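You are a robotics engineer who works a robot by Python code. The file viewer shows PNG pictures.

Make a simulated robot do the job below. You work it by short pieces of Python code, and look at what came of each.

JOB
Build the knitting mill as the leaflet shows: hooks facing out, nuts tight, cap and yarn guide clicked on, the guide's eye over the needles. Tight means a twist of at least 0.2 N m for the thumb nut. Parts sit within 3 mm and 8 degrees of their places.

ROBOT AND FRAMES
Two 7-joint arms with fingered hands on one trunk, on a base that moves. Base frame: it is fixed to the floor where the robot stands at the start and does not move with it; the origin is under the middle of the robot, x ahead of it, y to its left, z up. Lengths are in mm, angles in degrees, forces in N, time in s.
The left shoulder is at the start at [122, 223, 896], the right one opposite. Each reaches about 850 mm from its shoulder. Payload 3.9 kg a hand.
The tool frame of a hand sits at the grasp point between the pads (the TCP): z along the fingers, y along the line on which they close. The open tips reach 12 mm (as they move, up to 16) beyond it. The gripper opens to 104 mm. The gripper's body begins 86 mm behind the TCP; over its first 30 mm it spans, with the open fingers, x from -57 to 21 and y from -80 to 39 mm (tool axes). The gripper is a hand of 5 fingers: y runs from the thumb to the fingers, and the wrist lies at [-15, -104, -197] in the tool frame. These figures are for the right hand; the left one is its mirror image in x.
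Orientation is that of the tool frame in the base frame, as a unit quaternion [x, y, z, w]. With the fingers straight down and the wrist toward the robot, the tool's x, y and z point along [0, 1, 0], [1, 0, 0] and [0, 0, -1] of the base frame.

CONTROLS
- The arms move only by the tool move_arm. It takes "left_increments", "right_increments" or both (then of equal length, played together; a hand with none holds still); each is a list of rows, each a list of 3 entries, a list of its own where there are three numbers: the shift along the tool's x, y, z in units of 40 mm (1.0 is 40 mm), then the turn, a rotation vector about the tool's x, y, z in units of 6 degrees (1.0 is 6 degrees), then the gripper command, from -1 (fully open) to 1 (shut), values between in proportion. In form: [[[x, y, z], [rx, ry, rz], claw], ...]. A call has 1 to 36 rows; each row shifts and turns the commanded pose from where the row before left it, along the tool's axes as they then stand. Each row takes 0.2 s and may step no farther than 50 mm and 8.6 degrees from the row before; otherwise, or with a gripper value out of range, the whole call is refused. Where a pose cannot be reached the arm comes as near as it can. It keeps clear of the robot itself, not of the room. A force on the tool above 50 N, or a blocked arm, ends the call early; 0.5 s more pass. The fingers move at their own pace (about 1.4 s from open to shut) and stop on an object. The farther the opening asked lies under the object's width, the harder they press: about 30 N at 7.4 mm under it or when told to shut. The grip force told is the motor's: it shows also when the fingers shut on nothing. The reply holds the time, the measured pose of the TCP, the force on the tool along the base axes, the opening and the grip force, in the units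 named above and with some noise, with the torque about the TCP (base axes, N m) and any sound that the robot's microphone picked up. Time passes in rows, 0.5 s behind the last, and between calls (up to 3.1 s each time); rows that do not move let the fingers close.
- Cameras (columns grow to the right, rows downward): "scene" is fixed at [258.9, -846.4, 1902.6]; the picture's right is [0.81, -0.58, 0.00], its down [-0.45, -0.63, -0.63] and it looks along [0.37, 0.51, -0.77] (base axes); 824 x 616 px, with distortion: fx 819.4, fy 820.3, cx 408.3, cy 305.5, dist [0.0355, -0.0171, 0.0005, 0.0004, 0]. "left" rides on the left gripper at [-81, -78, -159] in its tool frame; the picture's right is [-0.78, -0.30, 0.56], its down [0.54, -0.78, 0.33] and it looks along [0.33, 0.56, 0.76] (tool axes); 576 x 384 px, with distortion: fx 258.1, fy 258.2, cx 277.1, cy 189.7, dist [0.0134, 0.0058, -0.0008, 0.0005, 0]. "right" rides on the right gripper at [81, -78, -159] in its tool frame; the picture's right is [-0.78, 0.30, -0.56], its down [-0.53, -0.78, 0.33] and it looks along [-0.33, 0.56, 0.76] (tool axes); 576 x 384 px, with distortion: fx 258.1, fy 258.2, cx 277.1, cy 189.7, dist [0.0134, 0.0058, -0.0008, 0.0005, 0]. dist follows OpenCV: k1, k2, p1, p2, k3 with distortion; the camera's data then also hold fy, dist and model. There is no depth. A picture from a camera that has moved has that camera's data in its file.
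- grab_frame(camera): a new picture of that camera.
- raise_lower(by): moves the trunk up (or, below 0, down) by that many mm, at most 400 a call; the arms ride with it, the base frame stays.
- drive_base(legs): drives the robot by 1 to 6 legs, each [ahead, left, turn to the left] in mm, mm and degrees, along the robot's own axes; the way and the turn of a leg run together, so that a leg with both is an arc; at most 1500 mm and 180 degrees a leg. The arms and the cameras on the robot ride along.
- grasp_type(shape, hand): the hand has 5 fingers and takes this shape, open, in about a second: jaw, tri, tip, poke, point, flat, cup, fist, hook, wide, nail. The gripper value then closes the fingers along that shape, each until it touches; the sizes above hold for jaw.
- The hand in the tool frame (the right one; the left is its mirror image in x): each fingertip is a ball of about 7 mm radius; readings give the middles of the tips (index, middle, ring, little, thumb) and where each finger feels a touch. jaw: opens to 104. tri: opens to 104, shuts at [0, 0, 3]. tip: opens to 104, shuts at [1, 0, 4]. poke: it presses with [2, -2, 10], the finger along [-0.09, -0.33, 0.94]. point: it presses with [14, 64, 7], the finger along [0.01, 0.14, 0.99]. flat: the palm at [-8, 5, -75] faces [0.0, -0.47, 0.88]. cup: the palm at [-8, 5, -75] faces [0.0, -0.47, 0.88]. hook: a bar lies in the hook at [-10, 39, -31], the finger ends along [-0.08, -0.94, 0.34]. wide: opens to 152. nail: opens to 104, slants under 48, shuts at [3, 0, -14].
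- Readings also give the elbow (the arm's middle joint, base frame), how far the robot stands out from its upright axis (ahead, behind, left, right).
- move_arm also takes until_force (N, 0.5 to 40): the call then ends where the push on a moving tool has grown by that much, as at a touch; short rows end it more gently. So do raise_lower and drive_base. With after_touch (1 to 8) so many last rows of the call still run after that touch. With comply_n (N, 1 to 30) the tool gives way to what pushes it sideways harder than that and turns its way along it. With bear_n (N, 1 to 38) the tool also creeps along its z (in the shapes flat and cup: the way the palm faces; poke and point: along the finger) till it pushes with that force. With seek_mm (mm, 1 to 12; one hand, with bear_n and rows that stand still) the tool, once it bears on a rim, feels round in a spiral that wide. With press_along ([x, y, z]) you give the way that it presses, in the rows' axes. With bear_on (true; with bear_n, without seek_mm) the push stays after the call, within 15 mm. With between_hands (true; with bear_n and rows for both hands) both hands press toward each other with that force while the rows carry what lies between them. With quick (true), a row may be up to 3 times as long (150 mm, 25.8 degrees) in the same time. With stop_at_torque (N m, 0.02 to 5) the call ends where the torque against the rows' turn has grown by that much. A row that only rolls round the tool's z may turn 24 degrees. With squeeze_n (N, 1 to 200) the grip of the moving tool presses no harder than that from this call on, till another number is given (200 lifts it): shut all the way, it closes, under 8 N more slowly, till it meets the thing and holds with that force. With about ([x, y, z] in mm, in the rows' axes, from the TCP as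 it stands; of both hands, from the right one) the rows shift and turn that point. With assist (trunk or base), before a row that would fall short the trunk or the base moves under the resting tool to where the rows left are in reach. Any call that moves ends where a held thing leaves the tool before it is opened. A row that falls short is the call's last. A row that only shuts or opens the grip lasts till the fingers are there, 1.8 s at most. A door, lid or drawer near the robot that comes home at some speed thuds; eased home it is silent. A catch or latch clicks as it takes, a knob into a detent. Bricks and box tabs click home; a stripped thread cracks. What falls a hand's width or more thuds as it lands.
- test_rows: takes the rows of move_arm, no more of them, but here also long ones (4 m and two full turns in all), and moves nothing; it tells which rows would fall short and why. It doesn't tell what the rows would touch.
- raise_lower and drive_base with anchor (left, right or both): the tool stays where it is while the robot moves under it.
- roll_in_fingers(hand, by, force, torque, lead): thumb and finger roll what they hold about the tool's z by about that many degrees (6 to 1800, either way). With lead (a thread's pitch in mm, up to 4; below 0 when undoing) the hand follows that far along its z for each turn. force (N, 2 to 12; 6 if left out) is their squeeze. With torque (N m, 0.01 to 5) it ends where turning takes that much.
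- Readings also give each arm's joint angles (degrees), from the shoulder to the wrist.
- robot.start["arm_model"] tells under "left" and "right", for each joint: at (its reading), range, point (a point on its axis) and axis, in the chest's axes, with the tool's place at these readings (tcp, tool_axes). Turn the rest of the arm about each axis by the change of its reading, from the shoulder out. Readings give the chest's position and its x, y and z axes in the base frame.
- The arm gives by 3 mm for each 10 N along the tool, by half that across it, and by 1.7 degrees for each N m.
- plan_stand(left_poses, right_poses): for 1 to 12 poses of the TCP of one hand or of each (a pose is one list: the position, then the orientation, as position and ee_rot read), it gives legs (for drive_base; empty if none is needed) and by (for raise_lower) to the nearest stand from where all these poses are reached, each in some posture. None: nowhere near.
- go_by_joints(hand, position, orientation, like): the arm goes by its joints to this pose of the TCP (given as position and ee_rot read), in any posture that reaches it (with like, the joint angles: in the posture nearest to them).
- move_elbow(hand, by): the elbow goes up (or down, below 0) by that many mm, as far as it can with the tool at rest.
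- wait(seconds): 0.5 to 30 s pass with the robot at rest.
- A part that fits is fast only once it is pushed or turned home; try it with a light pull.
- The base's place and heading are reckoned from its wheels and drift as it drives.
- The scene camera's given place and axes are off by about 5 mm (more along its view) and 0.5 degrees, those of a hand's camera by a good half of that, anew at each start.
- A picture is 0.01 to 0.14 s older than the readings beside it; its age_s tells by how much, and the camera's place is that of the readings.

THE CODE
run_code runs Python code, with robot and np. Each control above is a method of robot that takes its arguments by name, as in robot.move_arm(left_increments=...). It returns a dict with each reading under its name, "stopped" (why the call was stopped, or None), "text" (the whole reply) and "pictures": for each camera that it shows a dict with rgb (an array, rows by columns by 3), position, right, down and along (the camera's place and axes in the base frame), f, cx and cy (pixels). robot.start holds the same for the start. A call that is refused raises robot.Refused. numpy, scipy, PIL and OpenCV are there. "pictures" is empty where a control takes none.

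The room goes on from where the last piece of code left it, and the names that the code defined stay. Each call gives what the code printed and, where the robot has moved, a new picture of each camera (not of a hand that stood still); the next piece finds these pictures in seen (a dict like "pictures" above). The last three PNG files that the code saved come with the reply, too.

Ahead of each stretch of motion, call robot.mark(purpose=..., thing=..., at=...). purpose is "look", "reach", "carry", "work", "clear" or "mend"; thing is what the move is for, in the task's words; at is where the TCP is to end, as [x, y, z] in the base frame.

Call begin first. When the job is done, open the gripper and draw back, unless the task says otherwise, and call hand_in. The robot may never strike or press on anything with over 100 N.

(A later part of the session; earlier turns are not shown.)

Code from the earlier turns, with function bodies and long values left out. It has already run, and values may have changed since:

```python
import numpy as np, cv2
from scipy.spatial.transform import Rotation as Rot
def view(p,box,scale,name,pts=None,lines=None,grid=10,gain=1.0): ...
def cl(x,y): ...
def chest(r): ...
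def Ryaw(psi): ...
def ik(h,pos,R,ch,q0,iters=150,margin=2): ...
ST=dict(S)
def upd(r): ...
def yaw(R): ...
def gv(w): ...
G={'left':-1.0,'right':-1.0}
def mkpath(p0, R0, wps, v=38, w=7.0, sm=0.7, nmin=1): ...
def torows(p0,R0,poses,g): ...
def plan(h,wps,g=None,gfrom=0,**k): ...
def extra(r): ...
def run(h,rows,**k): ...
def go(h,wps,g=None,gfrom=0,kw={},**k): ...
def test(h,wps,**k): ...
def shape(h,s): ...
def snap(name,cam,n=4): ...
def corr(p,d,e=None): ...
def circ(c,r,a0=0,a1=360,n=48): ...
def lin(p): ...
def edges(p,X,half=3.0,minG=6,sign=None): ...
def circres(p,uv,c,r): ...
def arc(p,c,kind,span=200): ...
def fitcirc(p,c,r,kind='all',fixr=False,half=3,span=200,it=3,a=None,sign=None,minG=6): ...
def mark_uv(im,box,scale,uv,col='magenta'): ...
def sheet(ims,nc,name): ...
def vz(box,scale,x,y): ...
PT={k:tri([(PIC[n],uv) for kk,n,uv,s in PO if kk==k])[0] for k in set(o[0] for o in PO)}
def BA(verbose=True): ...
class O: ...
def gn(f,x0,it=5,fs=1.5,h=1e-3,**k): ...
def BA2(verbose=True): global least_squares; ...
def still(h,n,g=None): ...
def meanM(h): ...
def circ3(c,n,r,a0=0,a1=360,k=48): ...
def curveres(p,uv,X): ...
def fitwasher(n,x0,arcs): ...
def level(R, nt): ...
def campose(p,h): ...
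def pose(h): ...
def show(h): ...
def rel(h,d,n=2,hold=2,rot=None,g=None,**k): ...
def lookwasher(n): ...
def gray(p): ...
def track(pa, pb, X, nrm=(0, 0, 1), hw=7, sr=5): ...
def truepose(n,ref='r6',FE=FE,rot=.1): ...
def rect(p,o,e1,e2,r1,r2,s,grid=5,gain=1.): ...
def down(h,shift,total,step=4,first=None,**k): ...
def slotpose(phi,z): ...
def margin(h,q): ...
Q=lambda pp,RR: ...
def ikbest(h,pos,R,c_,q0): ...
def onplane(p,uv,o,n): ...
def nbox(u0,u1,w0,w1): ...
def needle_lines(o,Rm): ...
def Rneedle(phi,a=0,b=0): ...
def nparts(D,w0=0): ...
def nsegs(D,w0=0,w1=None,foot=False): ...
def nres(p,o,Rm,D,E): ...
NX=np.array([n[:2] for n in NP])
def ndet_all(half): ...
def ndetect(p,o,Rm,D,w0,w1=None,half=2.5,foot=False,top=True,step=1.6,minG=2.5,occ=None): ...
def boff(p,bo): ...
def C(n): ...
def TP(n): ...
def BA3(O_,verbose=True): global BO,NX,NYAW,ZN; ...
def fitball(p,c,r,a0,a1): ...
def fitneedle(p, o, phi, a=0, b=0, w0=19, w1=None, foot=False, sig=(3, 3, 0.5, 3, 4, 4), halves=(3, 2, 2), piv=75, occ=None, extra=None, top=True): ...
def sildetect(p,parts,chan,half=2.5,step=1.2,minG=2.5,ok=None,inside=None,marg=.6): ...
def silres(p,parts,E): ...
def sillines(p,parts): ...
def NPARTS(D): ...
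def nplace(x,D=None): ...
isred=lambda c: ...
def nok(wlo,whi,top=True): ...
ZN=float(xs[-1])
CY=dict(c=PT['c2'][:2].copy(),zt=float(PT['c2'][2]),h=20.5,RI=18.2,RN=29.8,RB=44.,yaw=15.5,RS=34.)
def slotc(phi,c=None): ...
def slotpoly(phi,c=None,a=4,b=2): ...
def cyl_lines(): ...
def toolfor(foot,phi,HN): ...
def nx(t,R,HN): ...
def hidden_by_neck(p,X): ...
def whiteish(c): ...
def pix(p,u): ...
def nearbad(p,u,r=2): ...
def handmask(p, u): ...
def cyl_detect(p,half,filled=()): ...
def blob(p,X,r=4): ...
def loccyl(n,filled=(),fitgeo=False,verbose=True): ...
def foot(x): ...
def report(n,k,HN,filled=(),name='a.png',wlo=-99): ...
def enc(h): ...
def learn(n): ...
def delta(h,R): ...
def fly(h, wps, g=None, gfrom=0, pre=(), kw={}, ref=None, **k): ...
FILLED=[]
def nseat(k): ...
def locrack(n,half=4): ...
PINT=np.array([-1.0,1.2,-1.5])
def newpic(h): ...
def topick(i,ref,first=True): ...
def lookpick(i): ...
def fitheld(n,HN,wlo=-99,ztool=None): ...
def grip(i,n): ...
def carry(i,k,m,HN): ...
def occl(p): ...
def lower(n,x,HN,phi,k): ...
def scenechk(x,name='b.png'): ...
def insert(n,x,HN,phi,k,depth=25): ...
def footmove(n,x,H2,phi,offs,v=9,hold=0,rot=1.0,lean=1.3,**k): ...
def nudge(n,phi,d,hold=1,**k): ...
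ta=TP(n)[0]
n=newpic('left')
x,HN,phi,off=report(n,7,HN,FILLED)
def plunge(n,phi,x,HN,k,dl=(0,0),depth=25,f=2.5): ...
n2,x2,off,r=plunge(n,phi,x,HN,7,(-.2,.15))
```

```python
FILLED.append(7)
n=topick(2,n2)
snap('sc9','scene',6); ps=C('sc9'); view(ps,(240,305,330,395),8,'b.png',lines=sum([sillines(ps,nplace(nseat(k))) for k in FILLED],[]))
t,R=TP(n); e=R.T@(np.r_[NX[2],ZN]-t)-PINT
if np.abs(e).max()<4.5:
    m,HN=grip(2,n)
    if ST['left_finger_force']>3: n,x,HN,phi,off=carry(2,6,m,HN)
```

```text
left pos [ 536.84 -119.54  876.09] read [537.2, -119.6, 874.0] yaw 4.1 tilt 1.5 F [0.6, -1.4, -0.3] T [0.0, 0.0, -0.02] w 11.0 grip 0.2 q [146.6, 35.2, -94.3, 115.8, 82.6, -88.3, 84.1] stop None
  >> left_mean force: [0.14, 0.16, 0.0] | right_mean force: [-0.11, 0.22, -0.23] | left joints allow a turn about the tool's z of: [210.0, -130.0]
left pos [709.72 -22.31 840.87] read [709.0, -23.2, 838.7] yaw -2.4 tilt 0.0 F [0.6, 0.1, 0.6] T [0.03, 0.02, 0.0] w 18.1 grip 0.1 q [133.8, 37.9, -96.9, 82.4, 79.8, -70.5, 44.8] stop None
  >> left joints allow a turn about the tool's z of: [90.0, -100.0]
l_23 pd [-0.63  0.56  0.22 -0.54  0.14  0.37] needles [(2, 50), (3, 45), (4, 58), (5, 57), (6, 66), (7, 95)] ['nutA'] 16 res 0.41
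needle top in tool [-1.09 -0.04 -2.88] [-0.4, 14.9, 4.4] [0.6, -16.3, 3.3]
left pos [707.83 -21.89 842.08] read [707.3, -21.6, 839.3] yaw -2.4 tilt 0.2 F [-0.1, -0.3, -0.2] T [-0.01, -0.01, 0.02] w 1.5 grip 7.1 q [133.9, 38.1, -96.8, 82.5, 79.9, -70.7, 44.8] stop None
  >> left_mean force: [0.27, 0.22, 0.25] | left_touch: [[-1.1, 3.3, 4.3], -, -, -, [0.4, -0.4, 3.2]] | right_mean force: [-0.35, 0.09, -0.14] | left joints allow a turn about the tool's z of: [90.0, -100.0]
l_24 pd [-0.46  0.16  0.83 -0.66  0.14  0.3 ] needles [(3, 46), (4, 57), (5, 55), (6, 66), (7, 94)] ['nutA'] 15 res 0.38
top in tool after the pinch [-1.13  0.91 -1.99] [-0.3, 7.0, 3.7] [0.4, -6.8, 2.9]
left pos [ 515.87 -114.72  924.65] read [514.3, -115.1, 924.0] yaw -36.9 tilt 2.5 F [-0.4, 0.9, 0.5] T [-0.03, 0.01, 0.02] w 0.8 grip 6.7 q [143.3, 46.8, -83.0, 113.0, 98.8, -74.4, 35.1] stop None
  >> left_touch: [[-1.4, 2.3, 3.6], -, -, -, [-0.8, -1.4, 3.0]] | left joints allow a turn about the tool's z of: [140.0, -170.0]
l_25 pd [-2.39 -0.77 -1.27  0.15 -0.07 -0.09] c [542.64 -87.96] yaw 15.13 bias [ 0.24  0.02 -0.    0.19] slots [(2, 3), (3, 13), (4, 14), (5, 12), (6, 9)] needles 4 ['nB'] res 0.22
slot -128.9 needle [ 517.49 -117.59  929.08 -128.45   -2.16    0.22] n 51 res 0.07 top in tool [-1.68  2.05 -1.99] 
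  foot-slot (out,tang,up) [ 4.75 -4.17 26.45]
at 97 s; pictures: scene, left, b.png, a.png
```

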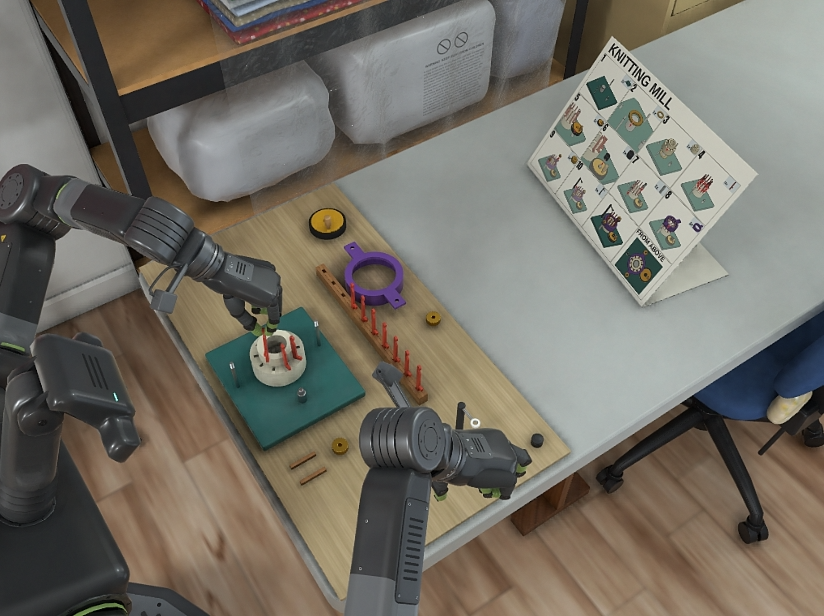

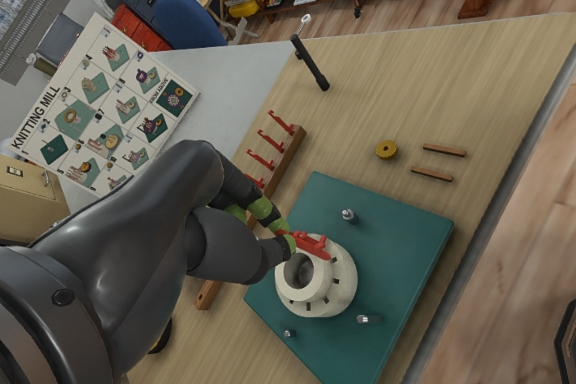

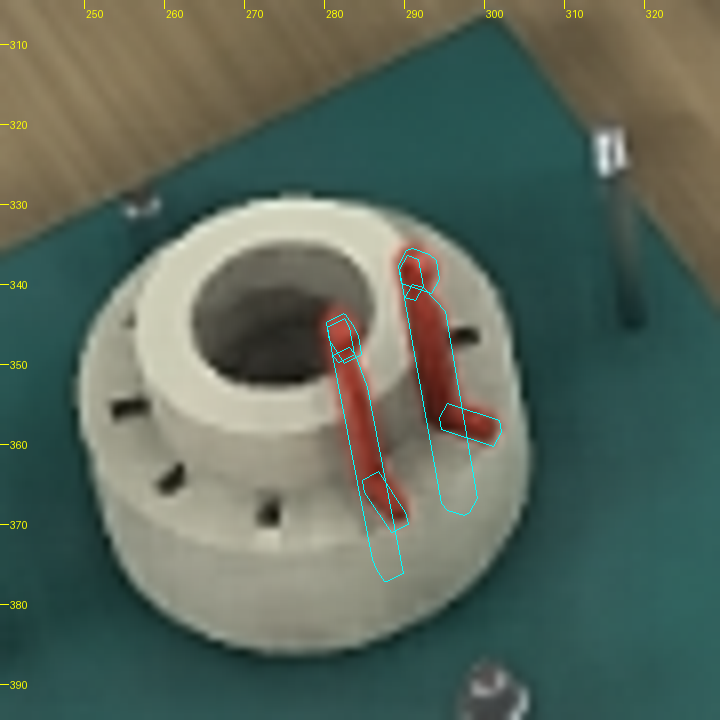

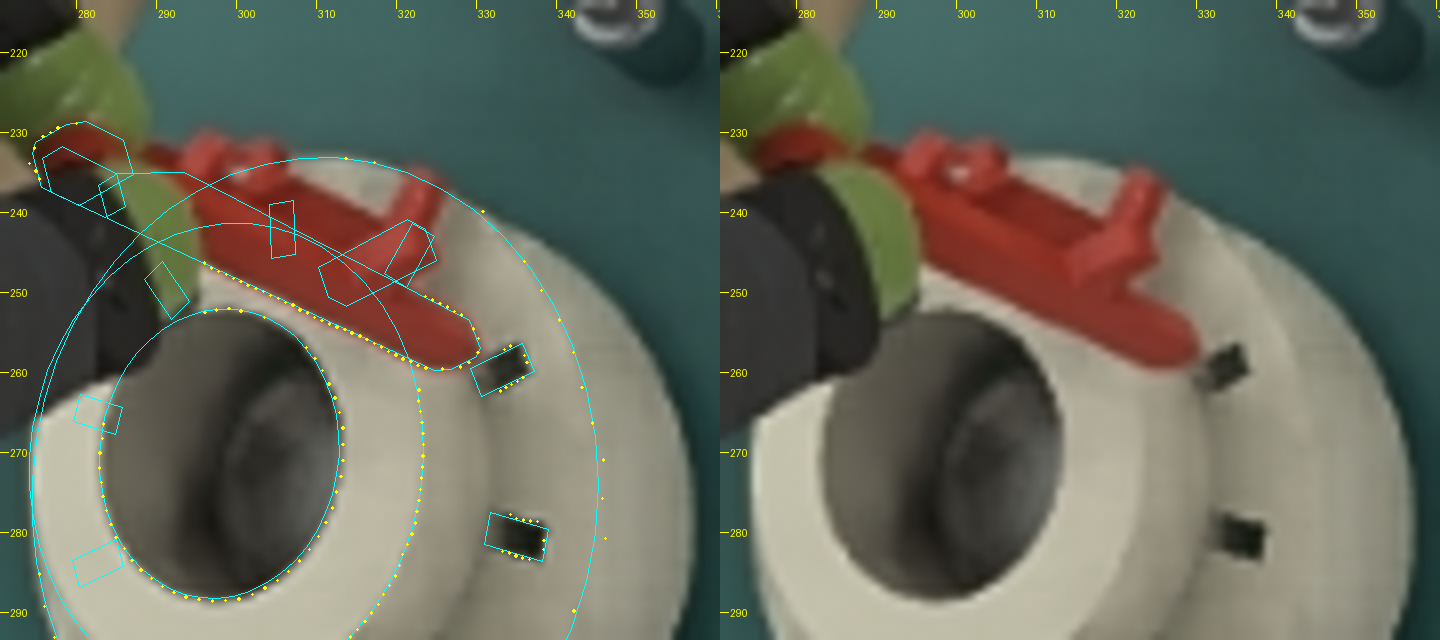

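```python
def seat(n,x,HN,phi,k,depth=25,tries=4):
    footmove(n,x,HN,phi,[(2.0,0,17),(.5,0,11),(.3,0,4)],v=8)
    n=newpic('left'); x,HN,phi,off=report(n,k,HN,FILLED); learn(n)
    for it in range(tries):
        if off[2]<3.2 and abs(off[1])<.42 and off[0]<.6: break
        dz=min(-.3,1.6-off[2]) if off[2]>1.6 else max(0,1.0-off[2])
        d=np.array([min(0,-.2-off[0]) if off[0]>-.4 else .3,-off[1]*(1 if it==0 else .8),dz])
        nudge(n,phi,[d/2,d],hold=0)
        n=newpic('left'); x,HN,phi,off=report(n,k,HN,FILLED)
    else:
        if not(off[2]<3.2 and abs(off[1])<.42 and off[0]<.6): return n,x,HN,phi,off,False
    n2,x2,off2,r=plunge(n,phi,x,HN,k,(min(0,-.1-off[0]),-.6*off[1]),depth)
    return n2,x2,HN,phi,off2,off2[2]<-depth+4
n2,x2,HN,phi,off,okk=seat(n,x,HN,phi,6); print(okk); scenechk(x2)
```

```text
left pos [ 518.48 -114.5   901.45] read [518.6, -114.3, 900.9] yaw -37.4 tilt 4.6 F [-1.0, -0.3, -0.4] T [-0.02, 0.01, -0.01] w 0.8 grip 7.4 q [141.8, 48.9, -85.0, 117.0, 94.6, -70.3, 36.3] stop None
  >> left_touch: [[-1.4, 1.9, 2.4], -, -, -, [-1.3, -1.2, 2.6]] | left joints allow a turn about the tool's z of: [180.0, -170.0]
l_26 pd [-3.32 -1.09 -0.43  0.31 -0.09 -0.16] c [542.65 -87.84] yaw 15.08 bias [0.26 0.03 0.06 0.19] slots [(2, 5), (3, 15), (4, 16), (5, 15), (6, 3)] needles 4 ['nB'] res 0.24
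slot -128.9 needle [ 520.54 -116.96  905.84 -132.25   -0.02    2.22] n 52 res 0.08 top in tool [-2.06  1.77 -2.  ] 
  foot-slot (out,tang,up) [-0.53  1.26  3.21]
left pos [ 517.64 -113.28  900.91] read [518.0, -111.9, 901.0] yaw -37.4 tilt 4.6 F [-0.1, -0.2, 0.6] T [0.05, 0.0, 0.0] w 0.8 grip 7.3 q [141.7, 49.1, -85.0, 117.3, 94.5, -70.2, 36.3] stop None
  >> left_touch: [[-0.9, 1.7, 2.5], -, -, -, [-1.4, -1.7, 3.1]] | left joints allow a turn about the tool's z of: [180.0, -170.0]
l_27 pd [-2.81 -0.8  -0.06  0.23 -0.1  -0.11] c [542.57 -87.78] yaw 15.15 bias [0.31 0.07 0.02 0.21] slots [(2, 6), (3, 16), (4, 16), (5, 15)] needles 4 ['nB'] res 0.20
slot -128.9 needle [ 519.7  -116.    904.66 -131.34   -0.38    1.72] n 51 res 0.09 top in tool [-1.98  1.83 -1.99] 
  foot-slot (out,tang,up) [-0.03 -0.55  2.01]
left pos [ 517.68 -113.26  900.76] read [518.0, -111.9, 900.8] yaw -37.4 tilt 4.5 F [0.0, -0.4, 0.7] T [0.03, -0.04, 0.01] w 0.8 grip 6.6 q [141.7, 49.1, -85.0, 117.3, 94.5, -70.2, 36.3] stop None
  >> left_touch: [[-1.6, 2.2, 3.2], -, -, -, [-0.9, -2.2, 3.5]] | left joints allow a turn about the tool's z of: [180.0, -170.0]
l_28 pd [-2.5  -0.48  0.25  0.24 -0.06 -0.12] c [542.47 -87.86] yaw 15.22 bias [0.34 0.11 0.01 0.19] slots [(2, 6), (3, 15), (4, 16), (5, 15)] needles 4 ['nB'] res 0.22
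slot -128.8 needle [ 519.78 -115.73  904.05 -131.21   -0.41    1.66] n 52 res 0.07 top in tool [-1.93  1.83 -1.98] 
  foot-slot (out,tang,up) [-0.33 -0.72  1.4 ]
left pos [ 517.96 -114.58  901.31] read [517.7, -113.7, 899.3] yaw -37.3 tilt 4.6 F [-1.0, 0.2, 0.1] T [-0.03, 0.02, -0.02] w 0.8 grip 7.4 q [141.7, 48.9, -85.0, 117.2, 94.4, -70.2, 36.4] stop None
  >> left_touch: [[-0.6, 2.3, 2.6], -, -, -, [-1.6, -1.9, 2.8]] | left joints allow a turn about the tool's z of: [180.0, -170.0]
l_29 pd [-2.38 -0.37  0.41  0.31 -0.13 -0.13] c [542.33 -88.28] yaw 15.17 bias [0.35 0.15 0.09 0.27] slots [(2, 6), (3, 15), (4, 16), (5, 15)] needles 4 ['nB'] res 0.24
slot -128.8 needle [ 519.83 -116.95  904.17 -130.65   -0.59    1.63] n 51 res 0.09 top in tool [-1.95  1.87 -1.98] 
  foot-slot (out,tang,up) [ 0.2  -0.34  1.52]
left pos [ 519.9  -113.82  874.8 ] read [519.4, -113.7, 873.2] yaw -37.5 tilt 4.7 F [-0.7, 0.4, 0.2] T [0.02, 0.01, -0.03] w 0.7 grip 7.3 q [138.9, 50.0, -86.2, 120.0, 90.8, -68.1, 38.0] stop None
  >> left_touch: [[-1.1, 1.7, 3.7], -, -, -, [-0.3, -2.5, 3.2]] | left joints allow a turn about the tool's z of: [190.0, -170.0]
l_30 pd [-2.01 -0.98 -0.29  0.31 -0.12 -0.18] c [542.58 -88.08] yaw 14.96 bias [ 0.43  0.04 -0.08  0.2 ] slots [(2, 5), (3, 16), (4, 15), (5, 15)] needles 3 ['nB'] res 0.26
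slot -129.0 needle [ 521.69 -116.29  878.24 -132.69   -0.72    2.03] n 47 res 0.13 top in tool [-1.27  1.93 -1.98] 
  foot-slot (out,tang,up) [ -1.78   0.67 -24.39]
True
at 102 s; pictures: scene, left, a.png, b.png
```

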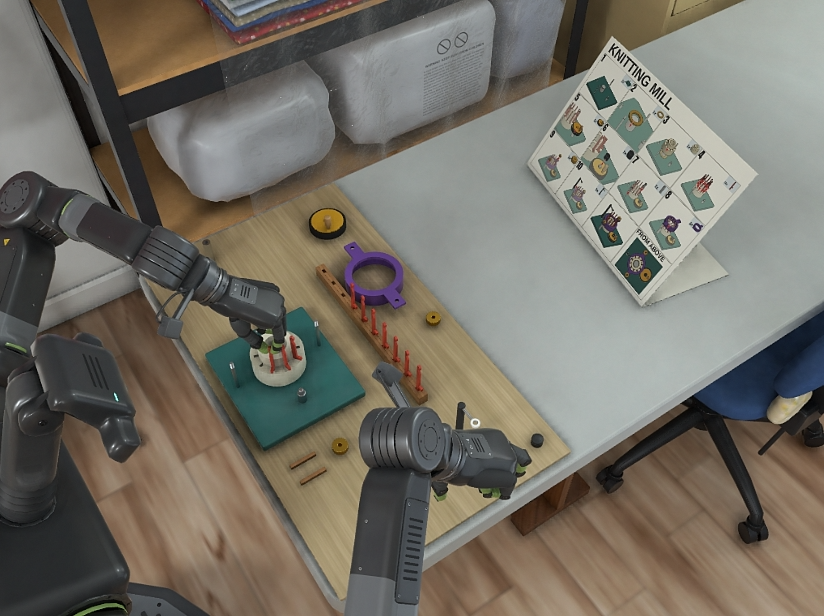

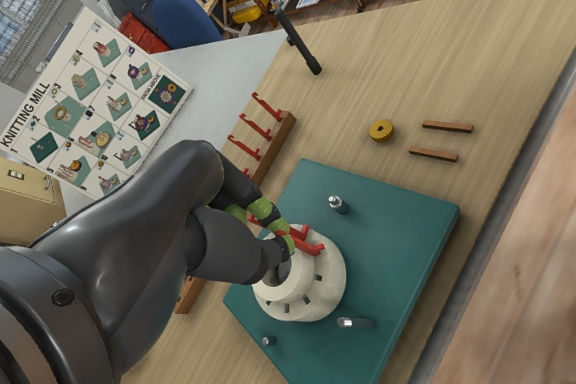

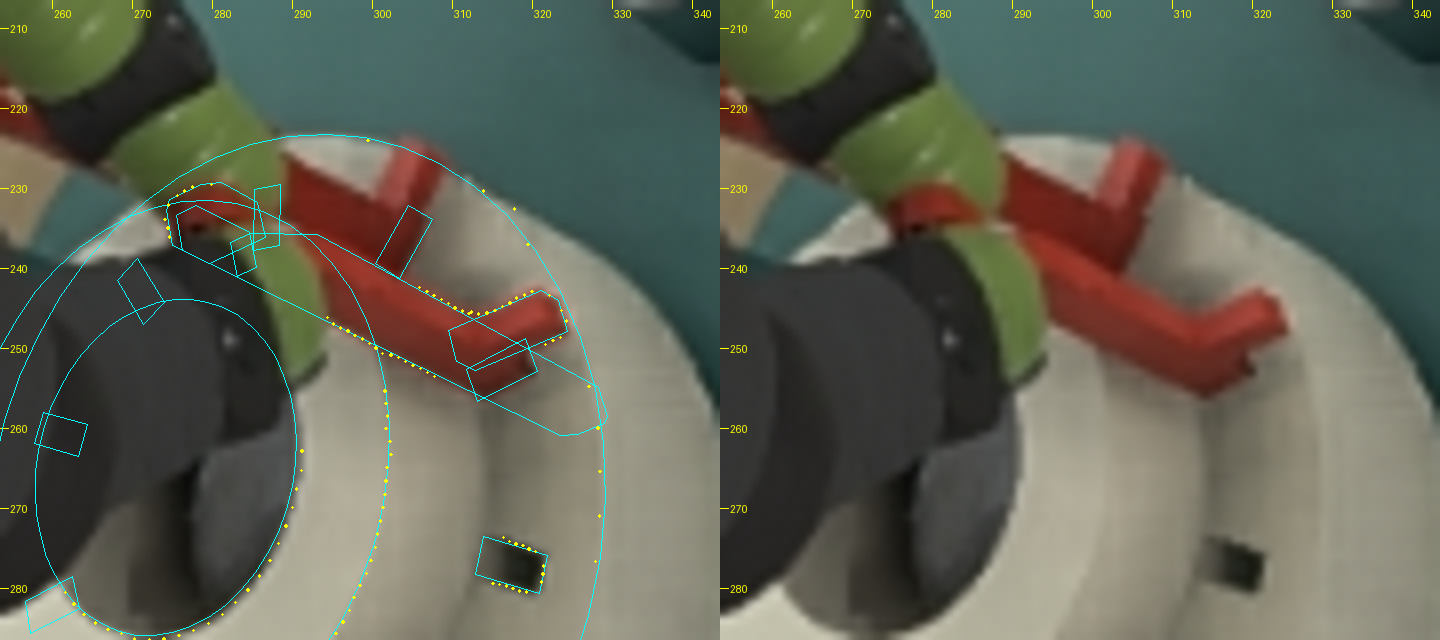

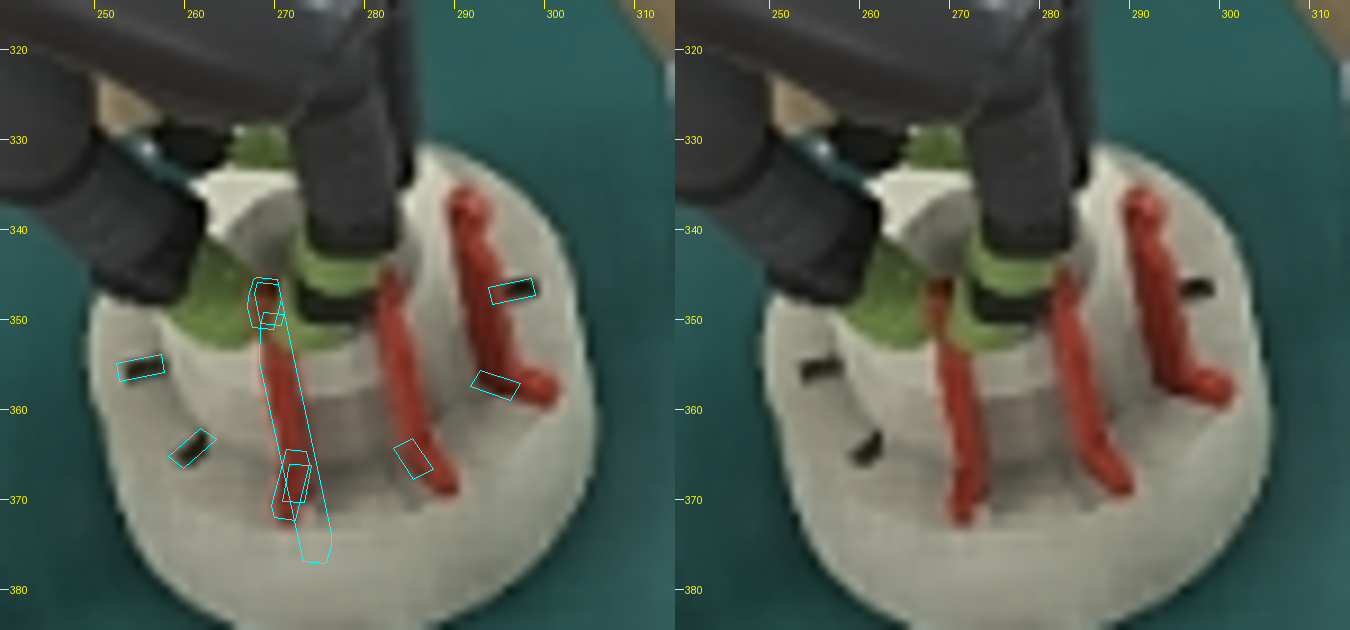

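```python
def cycle(i,k,ref,kprev,depth=25):
    if kprev is not None: FILLED.append(kprev)
    n=topick(i,ref)
    snap('sc9','scene',6); ps=C('sc9'); view(ps,(240,305,330,395),8,'c.png',lines=sum([sillines(ps,nplace(nseat(k_))) for k_ in FILLED],[]))
    t,R=TP(n); e=R.T@(np.r_[NX[i],ZN]-t)-PINT
    if np.abs(e).max()>4.5: raise RuntimeError('pinch far off')
    m,HN=grip(i,n)
    if ST['left_finger_force']<3: raise RuntimeError('no grip')
    n,x,HN,phi,off=carry(i,k,m,HN)
    if np.abs(off[:2]-[5,0]).max()>8 or abs(x[3]-phi)>10: raise RuntimeError('needle far off')
    out=seat(n,x,HN,phi,k,depth); print('IN' if out[-1] else 'NOT IN'); scenechk(out[1]); return out
def quiet(h):
    p,R=pose(h); print(h,p,'yaw %.1f'%yaw(R),'F',ST[h+'_wrist_force'],'w',ST[h+'_gripper_width'],'grip',ST[h+'_finger_force'],'q',np.round(ST[h+'_joint angles']).astype(int),ST['stopped'] or '')
show=quiet
def extra(r):
    ls=[l for l in r['text'].split('\n') if not any(l.startswith(s) for s in('time','left_position','right_position','left_ee','right_ee','left_wrist','right_wrist','left_grip','right_grip','left_finger_f','right_finger_f','left_fingertips','right_fingertips','left_shape','right_shape','left_joint','right_joint','left_elbow','right_elbow','trunk travel','robot x','stands','chest','left joints allow','right joints allow','stopped in'))]
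    if ls: print('  >>',' | '.join(ls))
n2,x2,HN,phi,off,okk=cycle(3,5,n2,6)
```

```text
left [ 519.99 -113.81  874.9 ] yaw -37.5 F [0.2, -0.1, 0.3] w 7.5 grip 0.1 q [139  50 -86 120  91 -68  38] 
  >> left_mean force: [-0.11, -0.08, -0.07] | right_mean force: [0.15, 0.09, -0.04]
left [705.54 -58.83 841.64] yaw -2.6 F [0.5, 0.2, 0.0] w 16.4 grip 0.0 q [134  34 -96  83  79 -72  49] 
l_31 pd [-1.95  0.3   0.62 -0.67  0.17  0.27] needles [(3, 50), (4, 52), (5, 57), (6, 57), (7, 58), (8, 91)] ['nutA'] 0 res 0.37
needle top in tool [ 0.78  1.54 -1.43] [-0.9, 16.0, 4.5] [0.5, -15.6, 2.9]
left [706.38 -56.05 840.05] yaw -2.6 F [0.5, 0.5, 0.6] w 2.2 grip 7.2 q [134  34 -96  83  79 -71  49] 
  >> left_mean force: [-0.27, -0.1, -0.11] | left_touch: [[-1.1, -0.1, 4.4], -, -, -, [-0.7, -4.4, 1.9]] | right_mean force: [-0.18, 0.09, -0.02]
l_32 pd [-2.44  0.37 -0.69 -0.61 -0.03  0.2 ] needles [(4, 52), (5, 59), (6, 60), (7, 65), (8, 94)] ['nutA'] 0 res 0.35
top in tool after the pinch [-1.63  1.83 -2.12] [-1.2, 4.9, 3.7] [-0.1, -8.7, 1.6]
left [501.93 -94.13 923.95] yaw -73.1 F [0.0, 0.3, 0.3] w 0.4 grip 7.0 q [131  50 -72 104 118 -77 -11] 
  >> left_touch: [[-2.2, 2.4, 4.3], -, -, -, [-0.6, -2.6, 3.1]]
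l_33 pd [-2.44  0.54 -0.54  0.16 -0.    0.05] c [542.95 -88.65] yaw 15.29 bias [0.43 0.18 0.15 0.17] slots [(1, 3), (2, 13), (3, 14), (4, 12), (5, 3)] needles 1 [] res 0.24
slot -164.7 needle [ 502.26  -95.84  927.54 -165.59   -3.39    0.95] n 58 res 0.06 top in tool [-2.38  1.02 -2.11] 
  foot-slot (out,tang,up) [ 5.87 -8.78 25.01]
Traceback (most recent call last):
  File "code69", line 19, in <module>
    n2,x2,HN,phi,off,okk=cycle(3,5,n2,6)
                         ~~~~~^^^^^^^^^^
  File "code69", line 11, in cycle
    if np.abs(off[:2]-[5,0]).max()>8 or abs(x[3]-phi)>10: raise RuntimeError('needle far off')
                                                          ^^^^^^^^^^^^^^^^^^^^^^^^^^^^^^^^^^^^
RuntimeError: needle far off
at 113 s; pictures: scene, left, c.png, a.png
```

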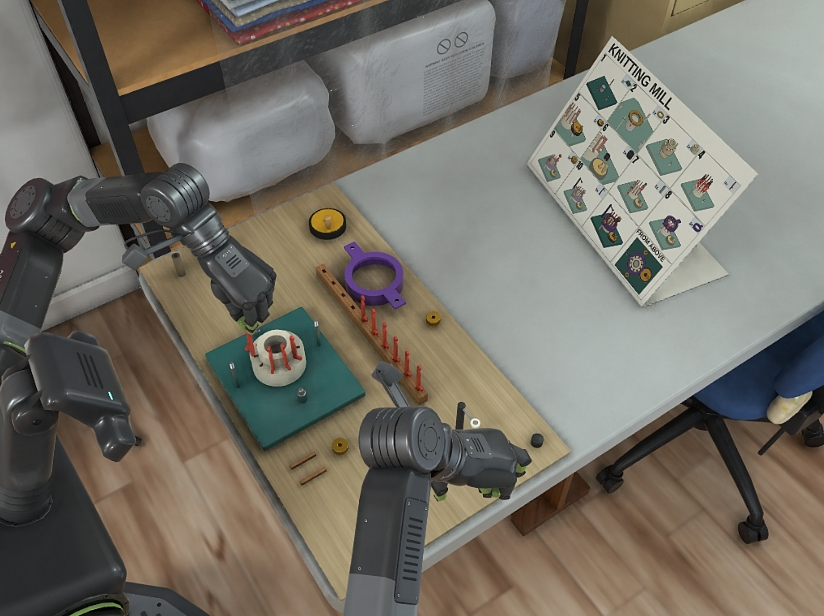

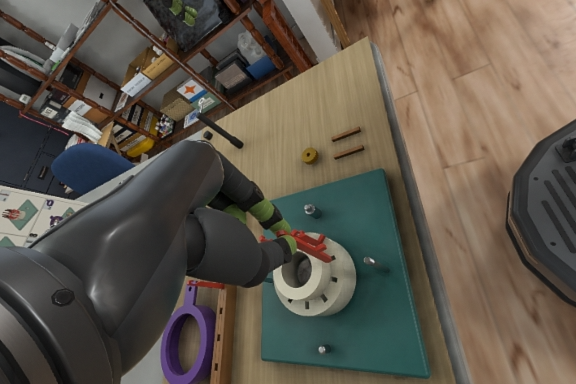

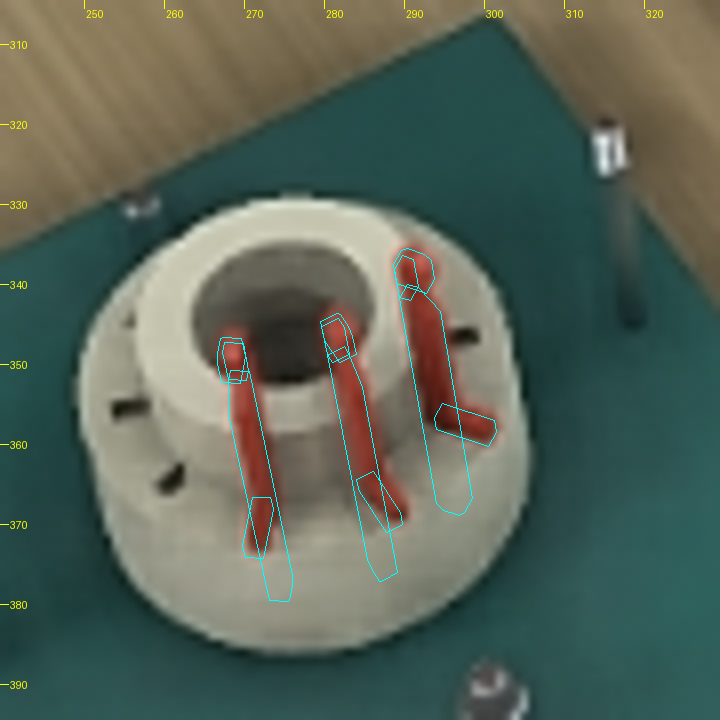

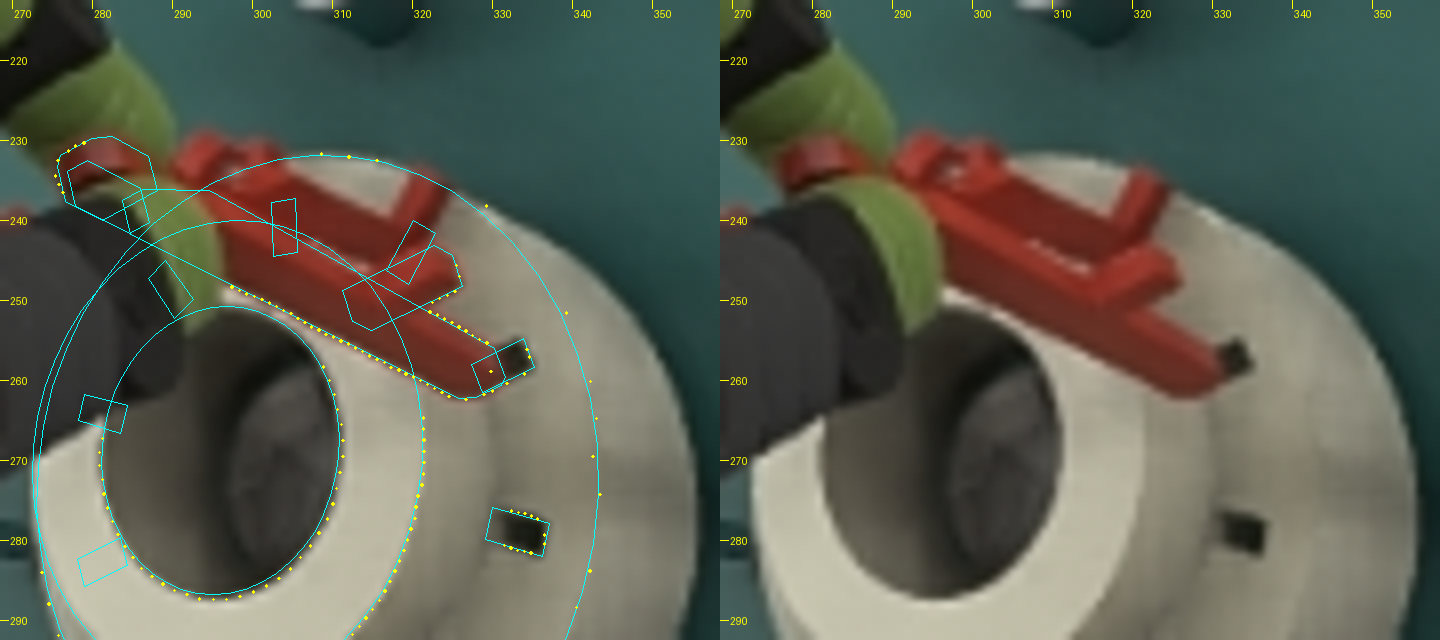

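```python
n='l_33'; HN=(np.array([-2.3,1.1,-2.12]),Rot.from_rotvec([5.5,0,2],degrees=True).as_matrix()@Ryaw(0).T@Rneedle(-90))
x,HN,phi,off=report(n,5,HN,FILLED)
assert abs(off[1]+8.8)<1
n2,x2,HN,phi,off,okk=seat(n,x,HN,phi,5); print(okk); scenechk(x2)
```

```text
l_33 pd [-2.44  0.54 -0.54  0.16 -0.    0.05] c [542.95 -88.65] yaw 15.29 bias [0.43 0.18 0.15 0.17] slots [(1, 3), (2, 13), (3, 14), (4, 12), (5, 3)] needles 1 [] res 0.24
slot -164.7 needle [ 502.26  -95.83  927.54 -165.34   -3.43    0.9 ] n 57 res 0.06 top in tool [-2.37  1.02 -2.12] 
  foot-slot (out,tang,up) [ 5.96 -8.85 25.01]
left [509.28 -97.88 901.24] yaw -72.6 F [-0.5, -0.4, 0.4] w 0.4 grip 6.7 q [126  52 -72 107 116 -72 -12] 
  >> left_touch: [[-2.3, 1.0, 4.9], -, -, -, [-1.4, -2.8, 3.0]]
l_34 pd [-3.81  0.11 -2.7   0.36 -0.02  0.05] c [543.08 -88.57] yaw 15.44 bias [0.4  0.11 0.11 0.21] slots [(1, 6), (2, 15), (3, 16), (4, 15), (5, 3)] needles 1 [] res 0.25
slot -164.6 needle [ 509.38  -98.02  907.13 -165.15    0.22    1.48] n 53 res 0.06 top in tool [-2.51  0.99 -2.12] 
  foot-slot (out,tang,up) [-0.97  0.47  4.47]
left [509.92 -96.49 899.74] yaw -72.7 F [-0.6, 0.7, -0.4] w 0.6 grip 7.3 q [126  52 -72 107 116 -72 -12] 
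  >> left_touch: [[-2.3, 1.5, 5.2], -, -, -, [-1.6, -2.7, 2.7]]
l_35 pd [-2.43  0.31 -0.89  0.27 -0.01  0.05] c [543.11 -88.57] yaw 15.15 bias [0.38 0.14 0.07 0.2 ] slots [(1, 6), (2, 14), (3, 16), (4, 15)] needles 1 [] res 0.24
slot -164.9 needle [ 509.98  -96.97  903.51 -166.77    0.54    1.11] n 52 res 0.09 top in tool [-2.17  0.37 -2.12] 
  foot-slot (out,tang,up) [-1.25  0.31  0.84]
left [509.41 -97.96 873.5 ] yaw -72.6 F [0.4, -0.1, 0.2] w 0.6 grip 6.5 q [126  54 -75 110 115 -68 -13] 
  >> left_touch: [[-1.6, 0.7, 3.9], -, -, -, [-1.3, -3.5, 2.8]]
l_36 pd [-3.19  0.77 -0.04  0.2  -0.03  0.08] c [542.97 -88.58] yaw 15.29 bias [0.5  0.17 0.09 0.26] slots [(1, 7), (2, 16), (3, 17), (4, 15)] needles 1 [] res 0.25
slot -164.7 needle [ 511.    -98.94  877.01 -165.54   -1.02    0.42] n 48 res 0.13 top in tool [-1.83  0.75 -2.13] 
  foot-slot (out,tang,up) [ -0.87   0.08 -25.66]
True
at 118 s; pictures: scene, left, a.png, b.png
```

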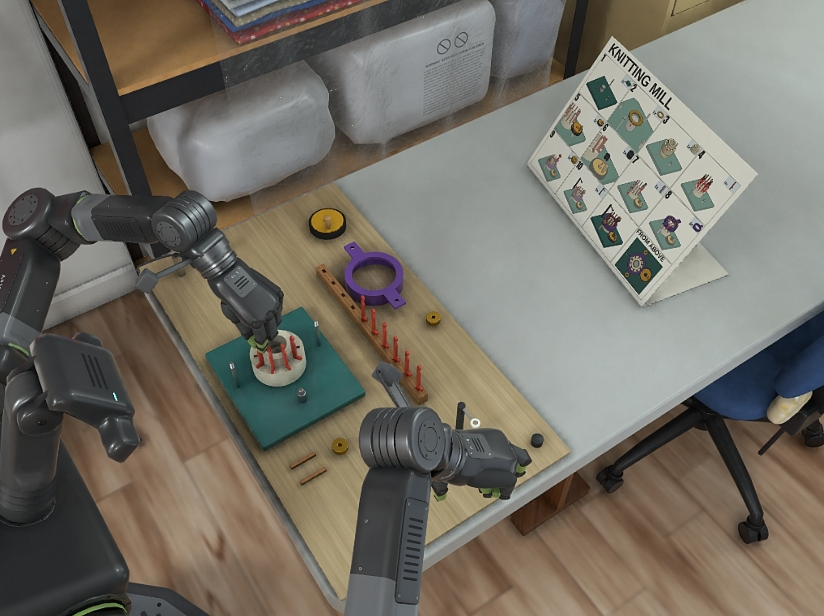

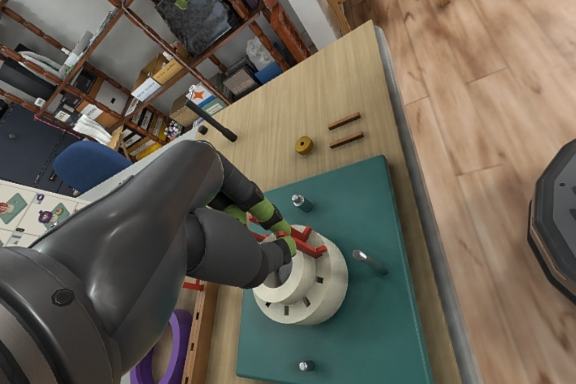

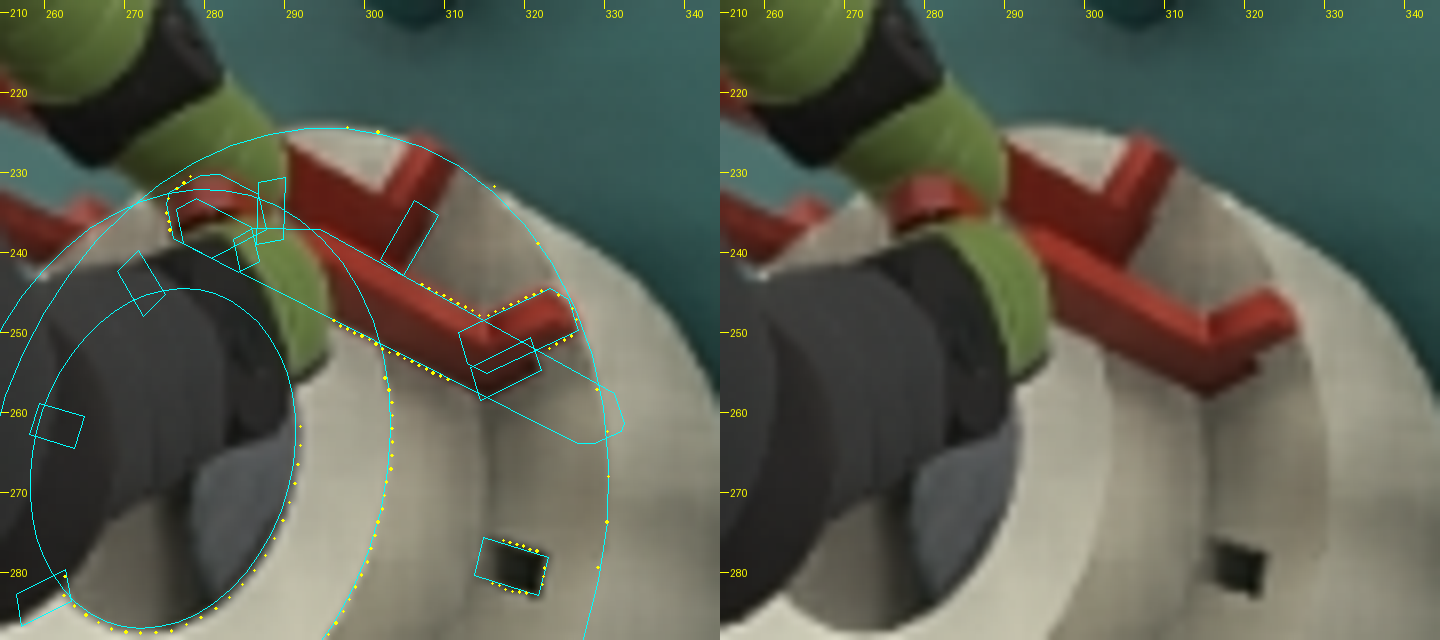

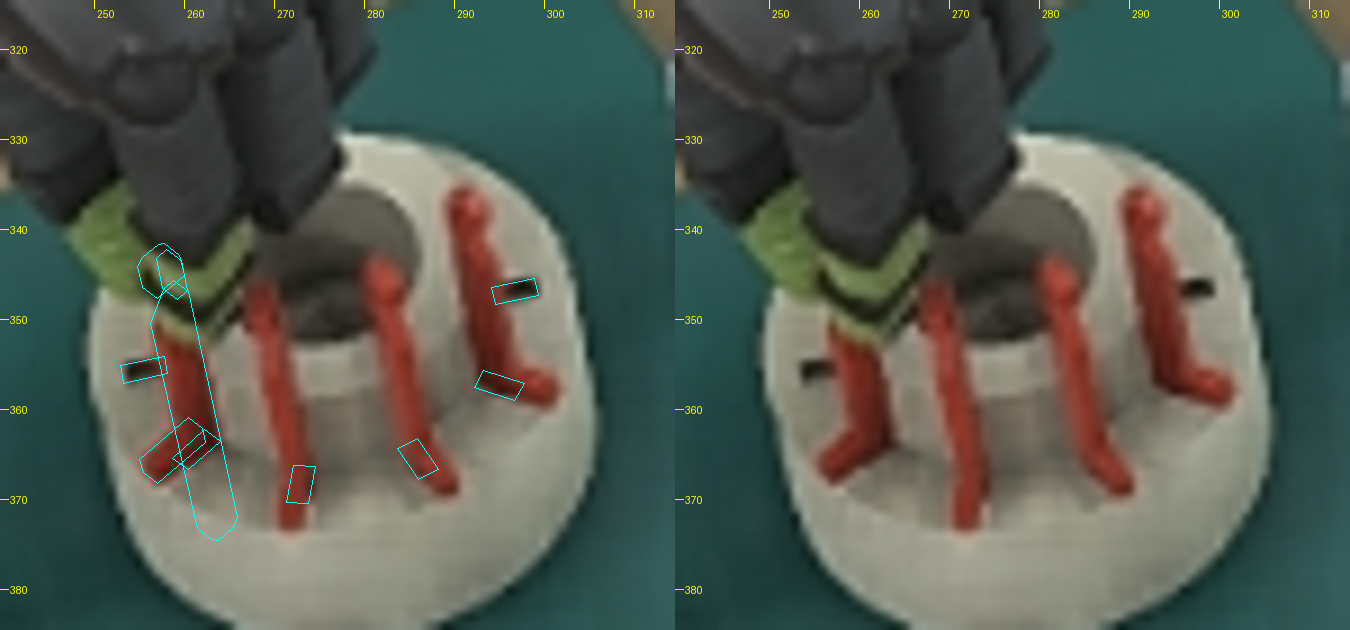

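```python
def swing(ref,ang,kheld):
    t,R=TP(ref); c=np.r_[PT['c2'][:2],0]; t0,R0=enc('left'); d0=t-t0; W=[]
    Rend=Rot.from_euler('z',ang,degrees=True).as_matrix()@R
    N=int(abs(ang)/6)
    for j in range(1,N+1):
        f=j/N; Rz=Rot.from_euler('z',ang*f,degrees=True).as_matrix(); Rj=Rz@R
        dj=delta('left',Rj)+(d0-delta('left',R))*(1-.5*f)
        W.append((Rz@(t-c)+c-dj,Rz@R0))
    robot.mark(purpose='work',thing='cylinder',at=(Rz@(t-c)+c).tolist())
    rows=torows(t0,R0,mkpath(t0,R0,W,w=6.5,sm=.6),G['left'])
    tr=robot.test_rows(left_increments=rows); print(tr['text'].split('\n')[0]); assert 'every row' in tr['text']
    y0=yaw(R); run('left',rows,until_force=6)
    CY['yaw']+=yaw(pose('left')[1])-y0-1.5
    n=newpic('left'); return (n,)+report(n,kheld,HN,FILLED,wlo=-57)
n2,x2,H2,phi,off=swing(n2,110,5); scenechk(x2)
```

```text
every row is in reach
left [ 558.48 -113.8   876.3 ] yaw 37.2 F [0.0, 0.0, -0.5] w 0.8 grip 6.3 q [ 147   23  -98  107   82 -106  113] 
  >> left_touch: [[-1.7, 0.3, 3.0], -, -, -, [-1.9, -4.0, 3.0]]
l_37 pd [ 0.22 -2.03  1.24  0.03 -0.36  0.24] c [543.67 -89.11] yaw 123.37 bias [ 0.19 -0.13 -0.6   0.  ] slots [] needles 6 ['nutA'] res 0.25
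slot -56.6 needle [ 562.68 -117.11  877.46  -61.06   -1.2     1.7 ] n 58 res 0.13 top in tool [-2.13  0.18 -2.12] 
  foot-slot (out,tang,up) [ -2.6   -1.09 -25.17]
at 122 s; pictures: scene, left, a.png, b.png
```

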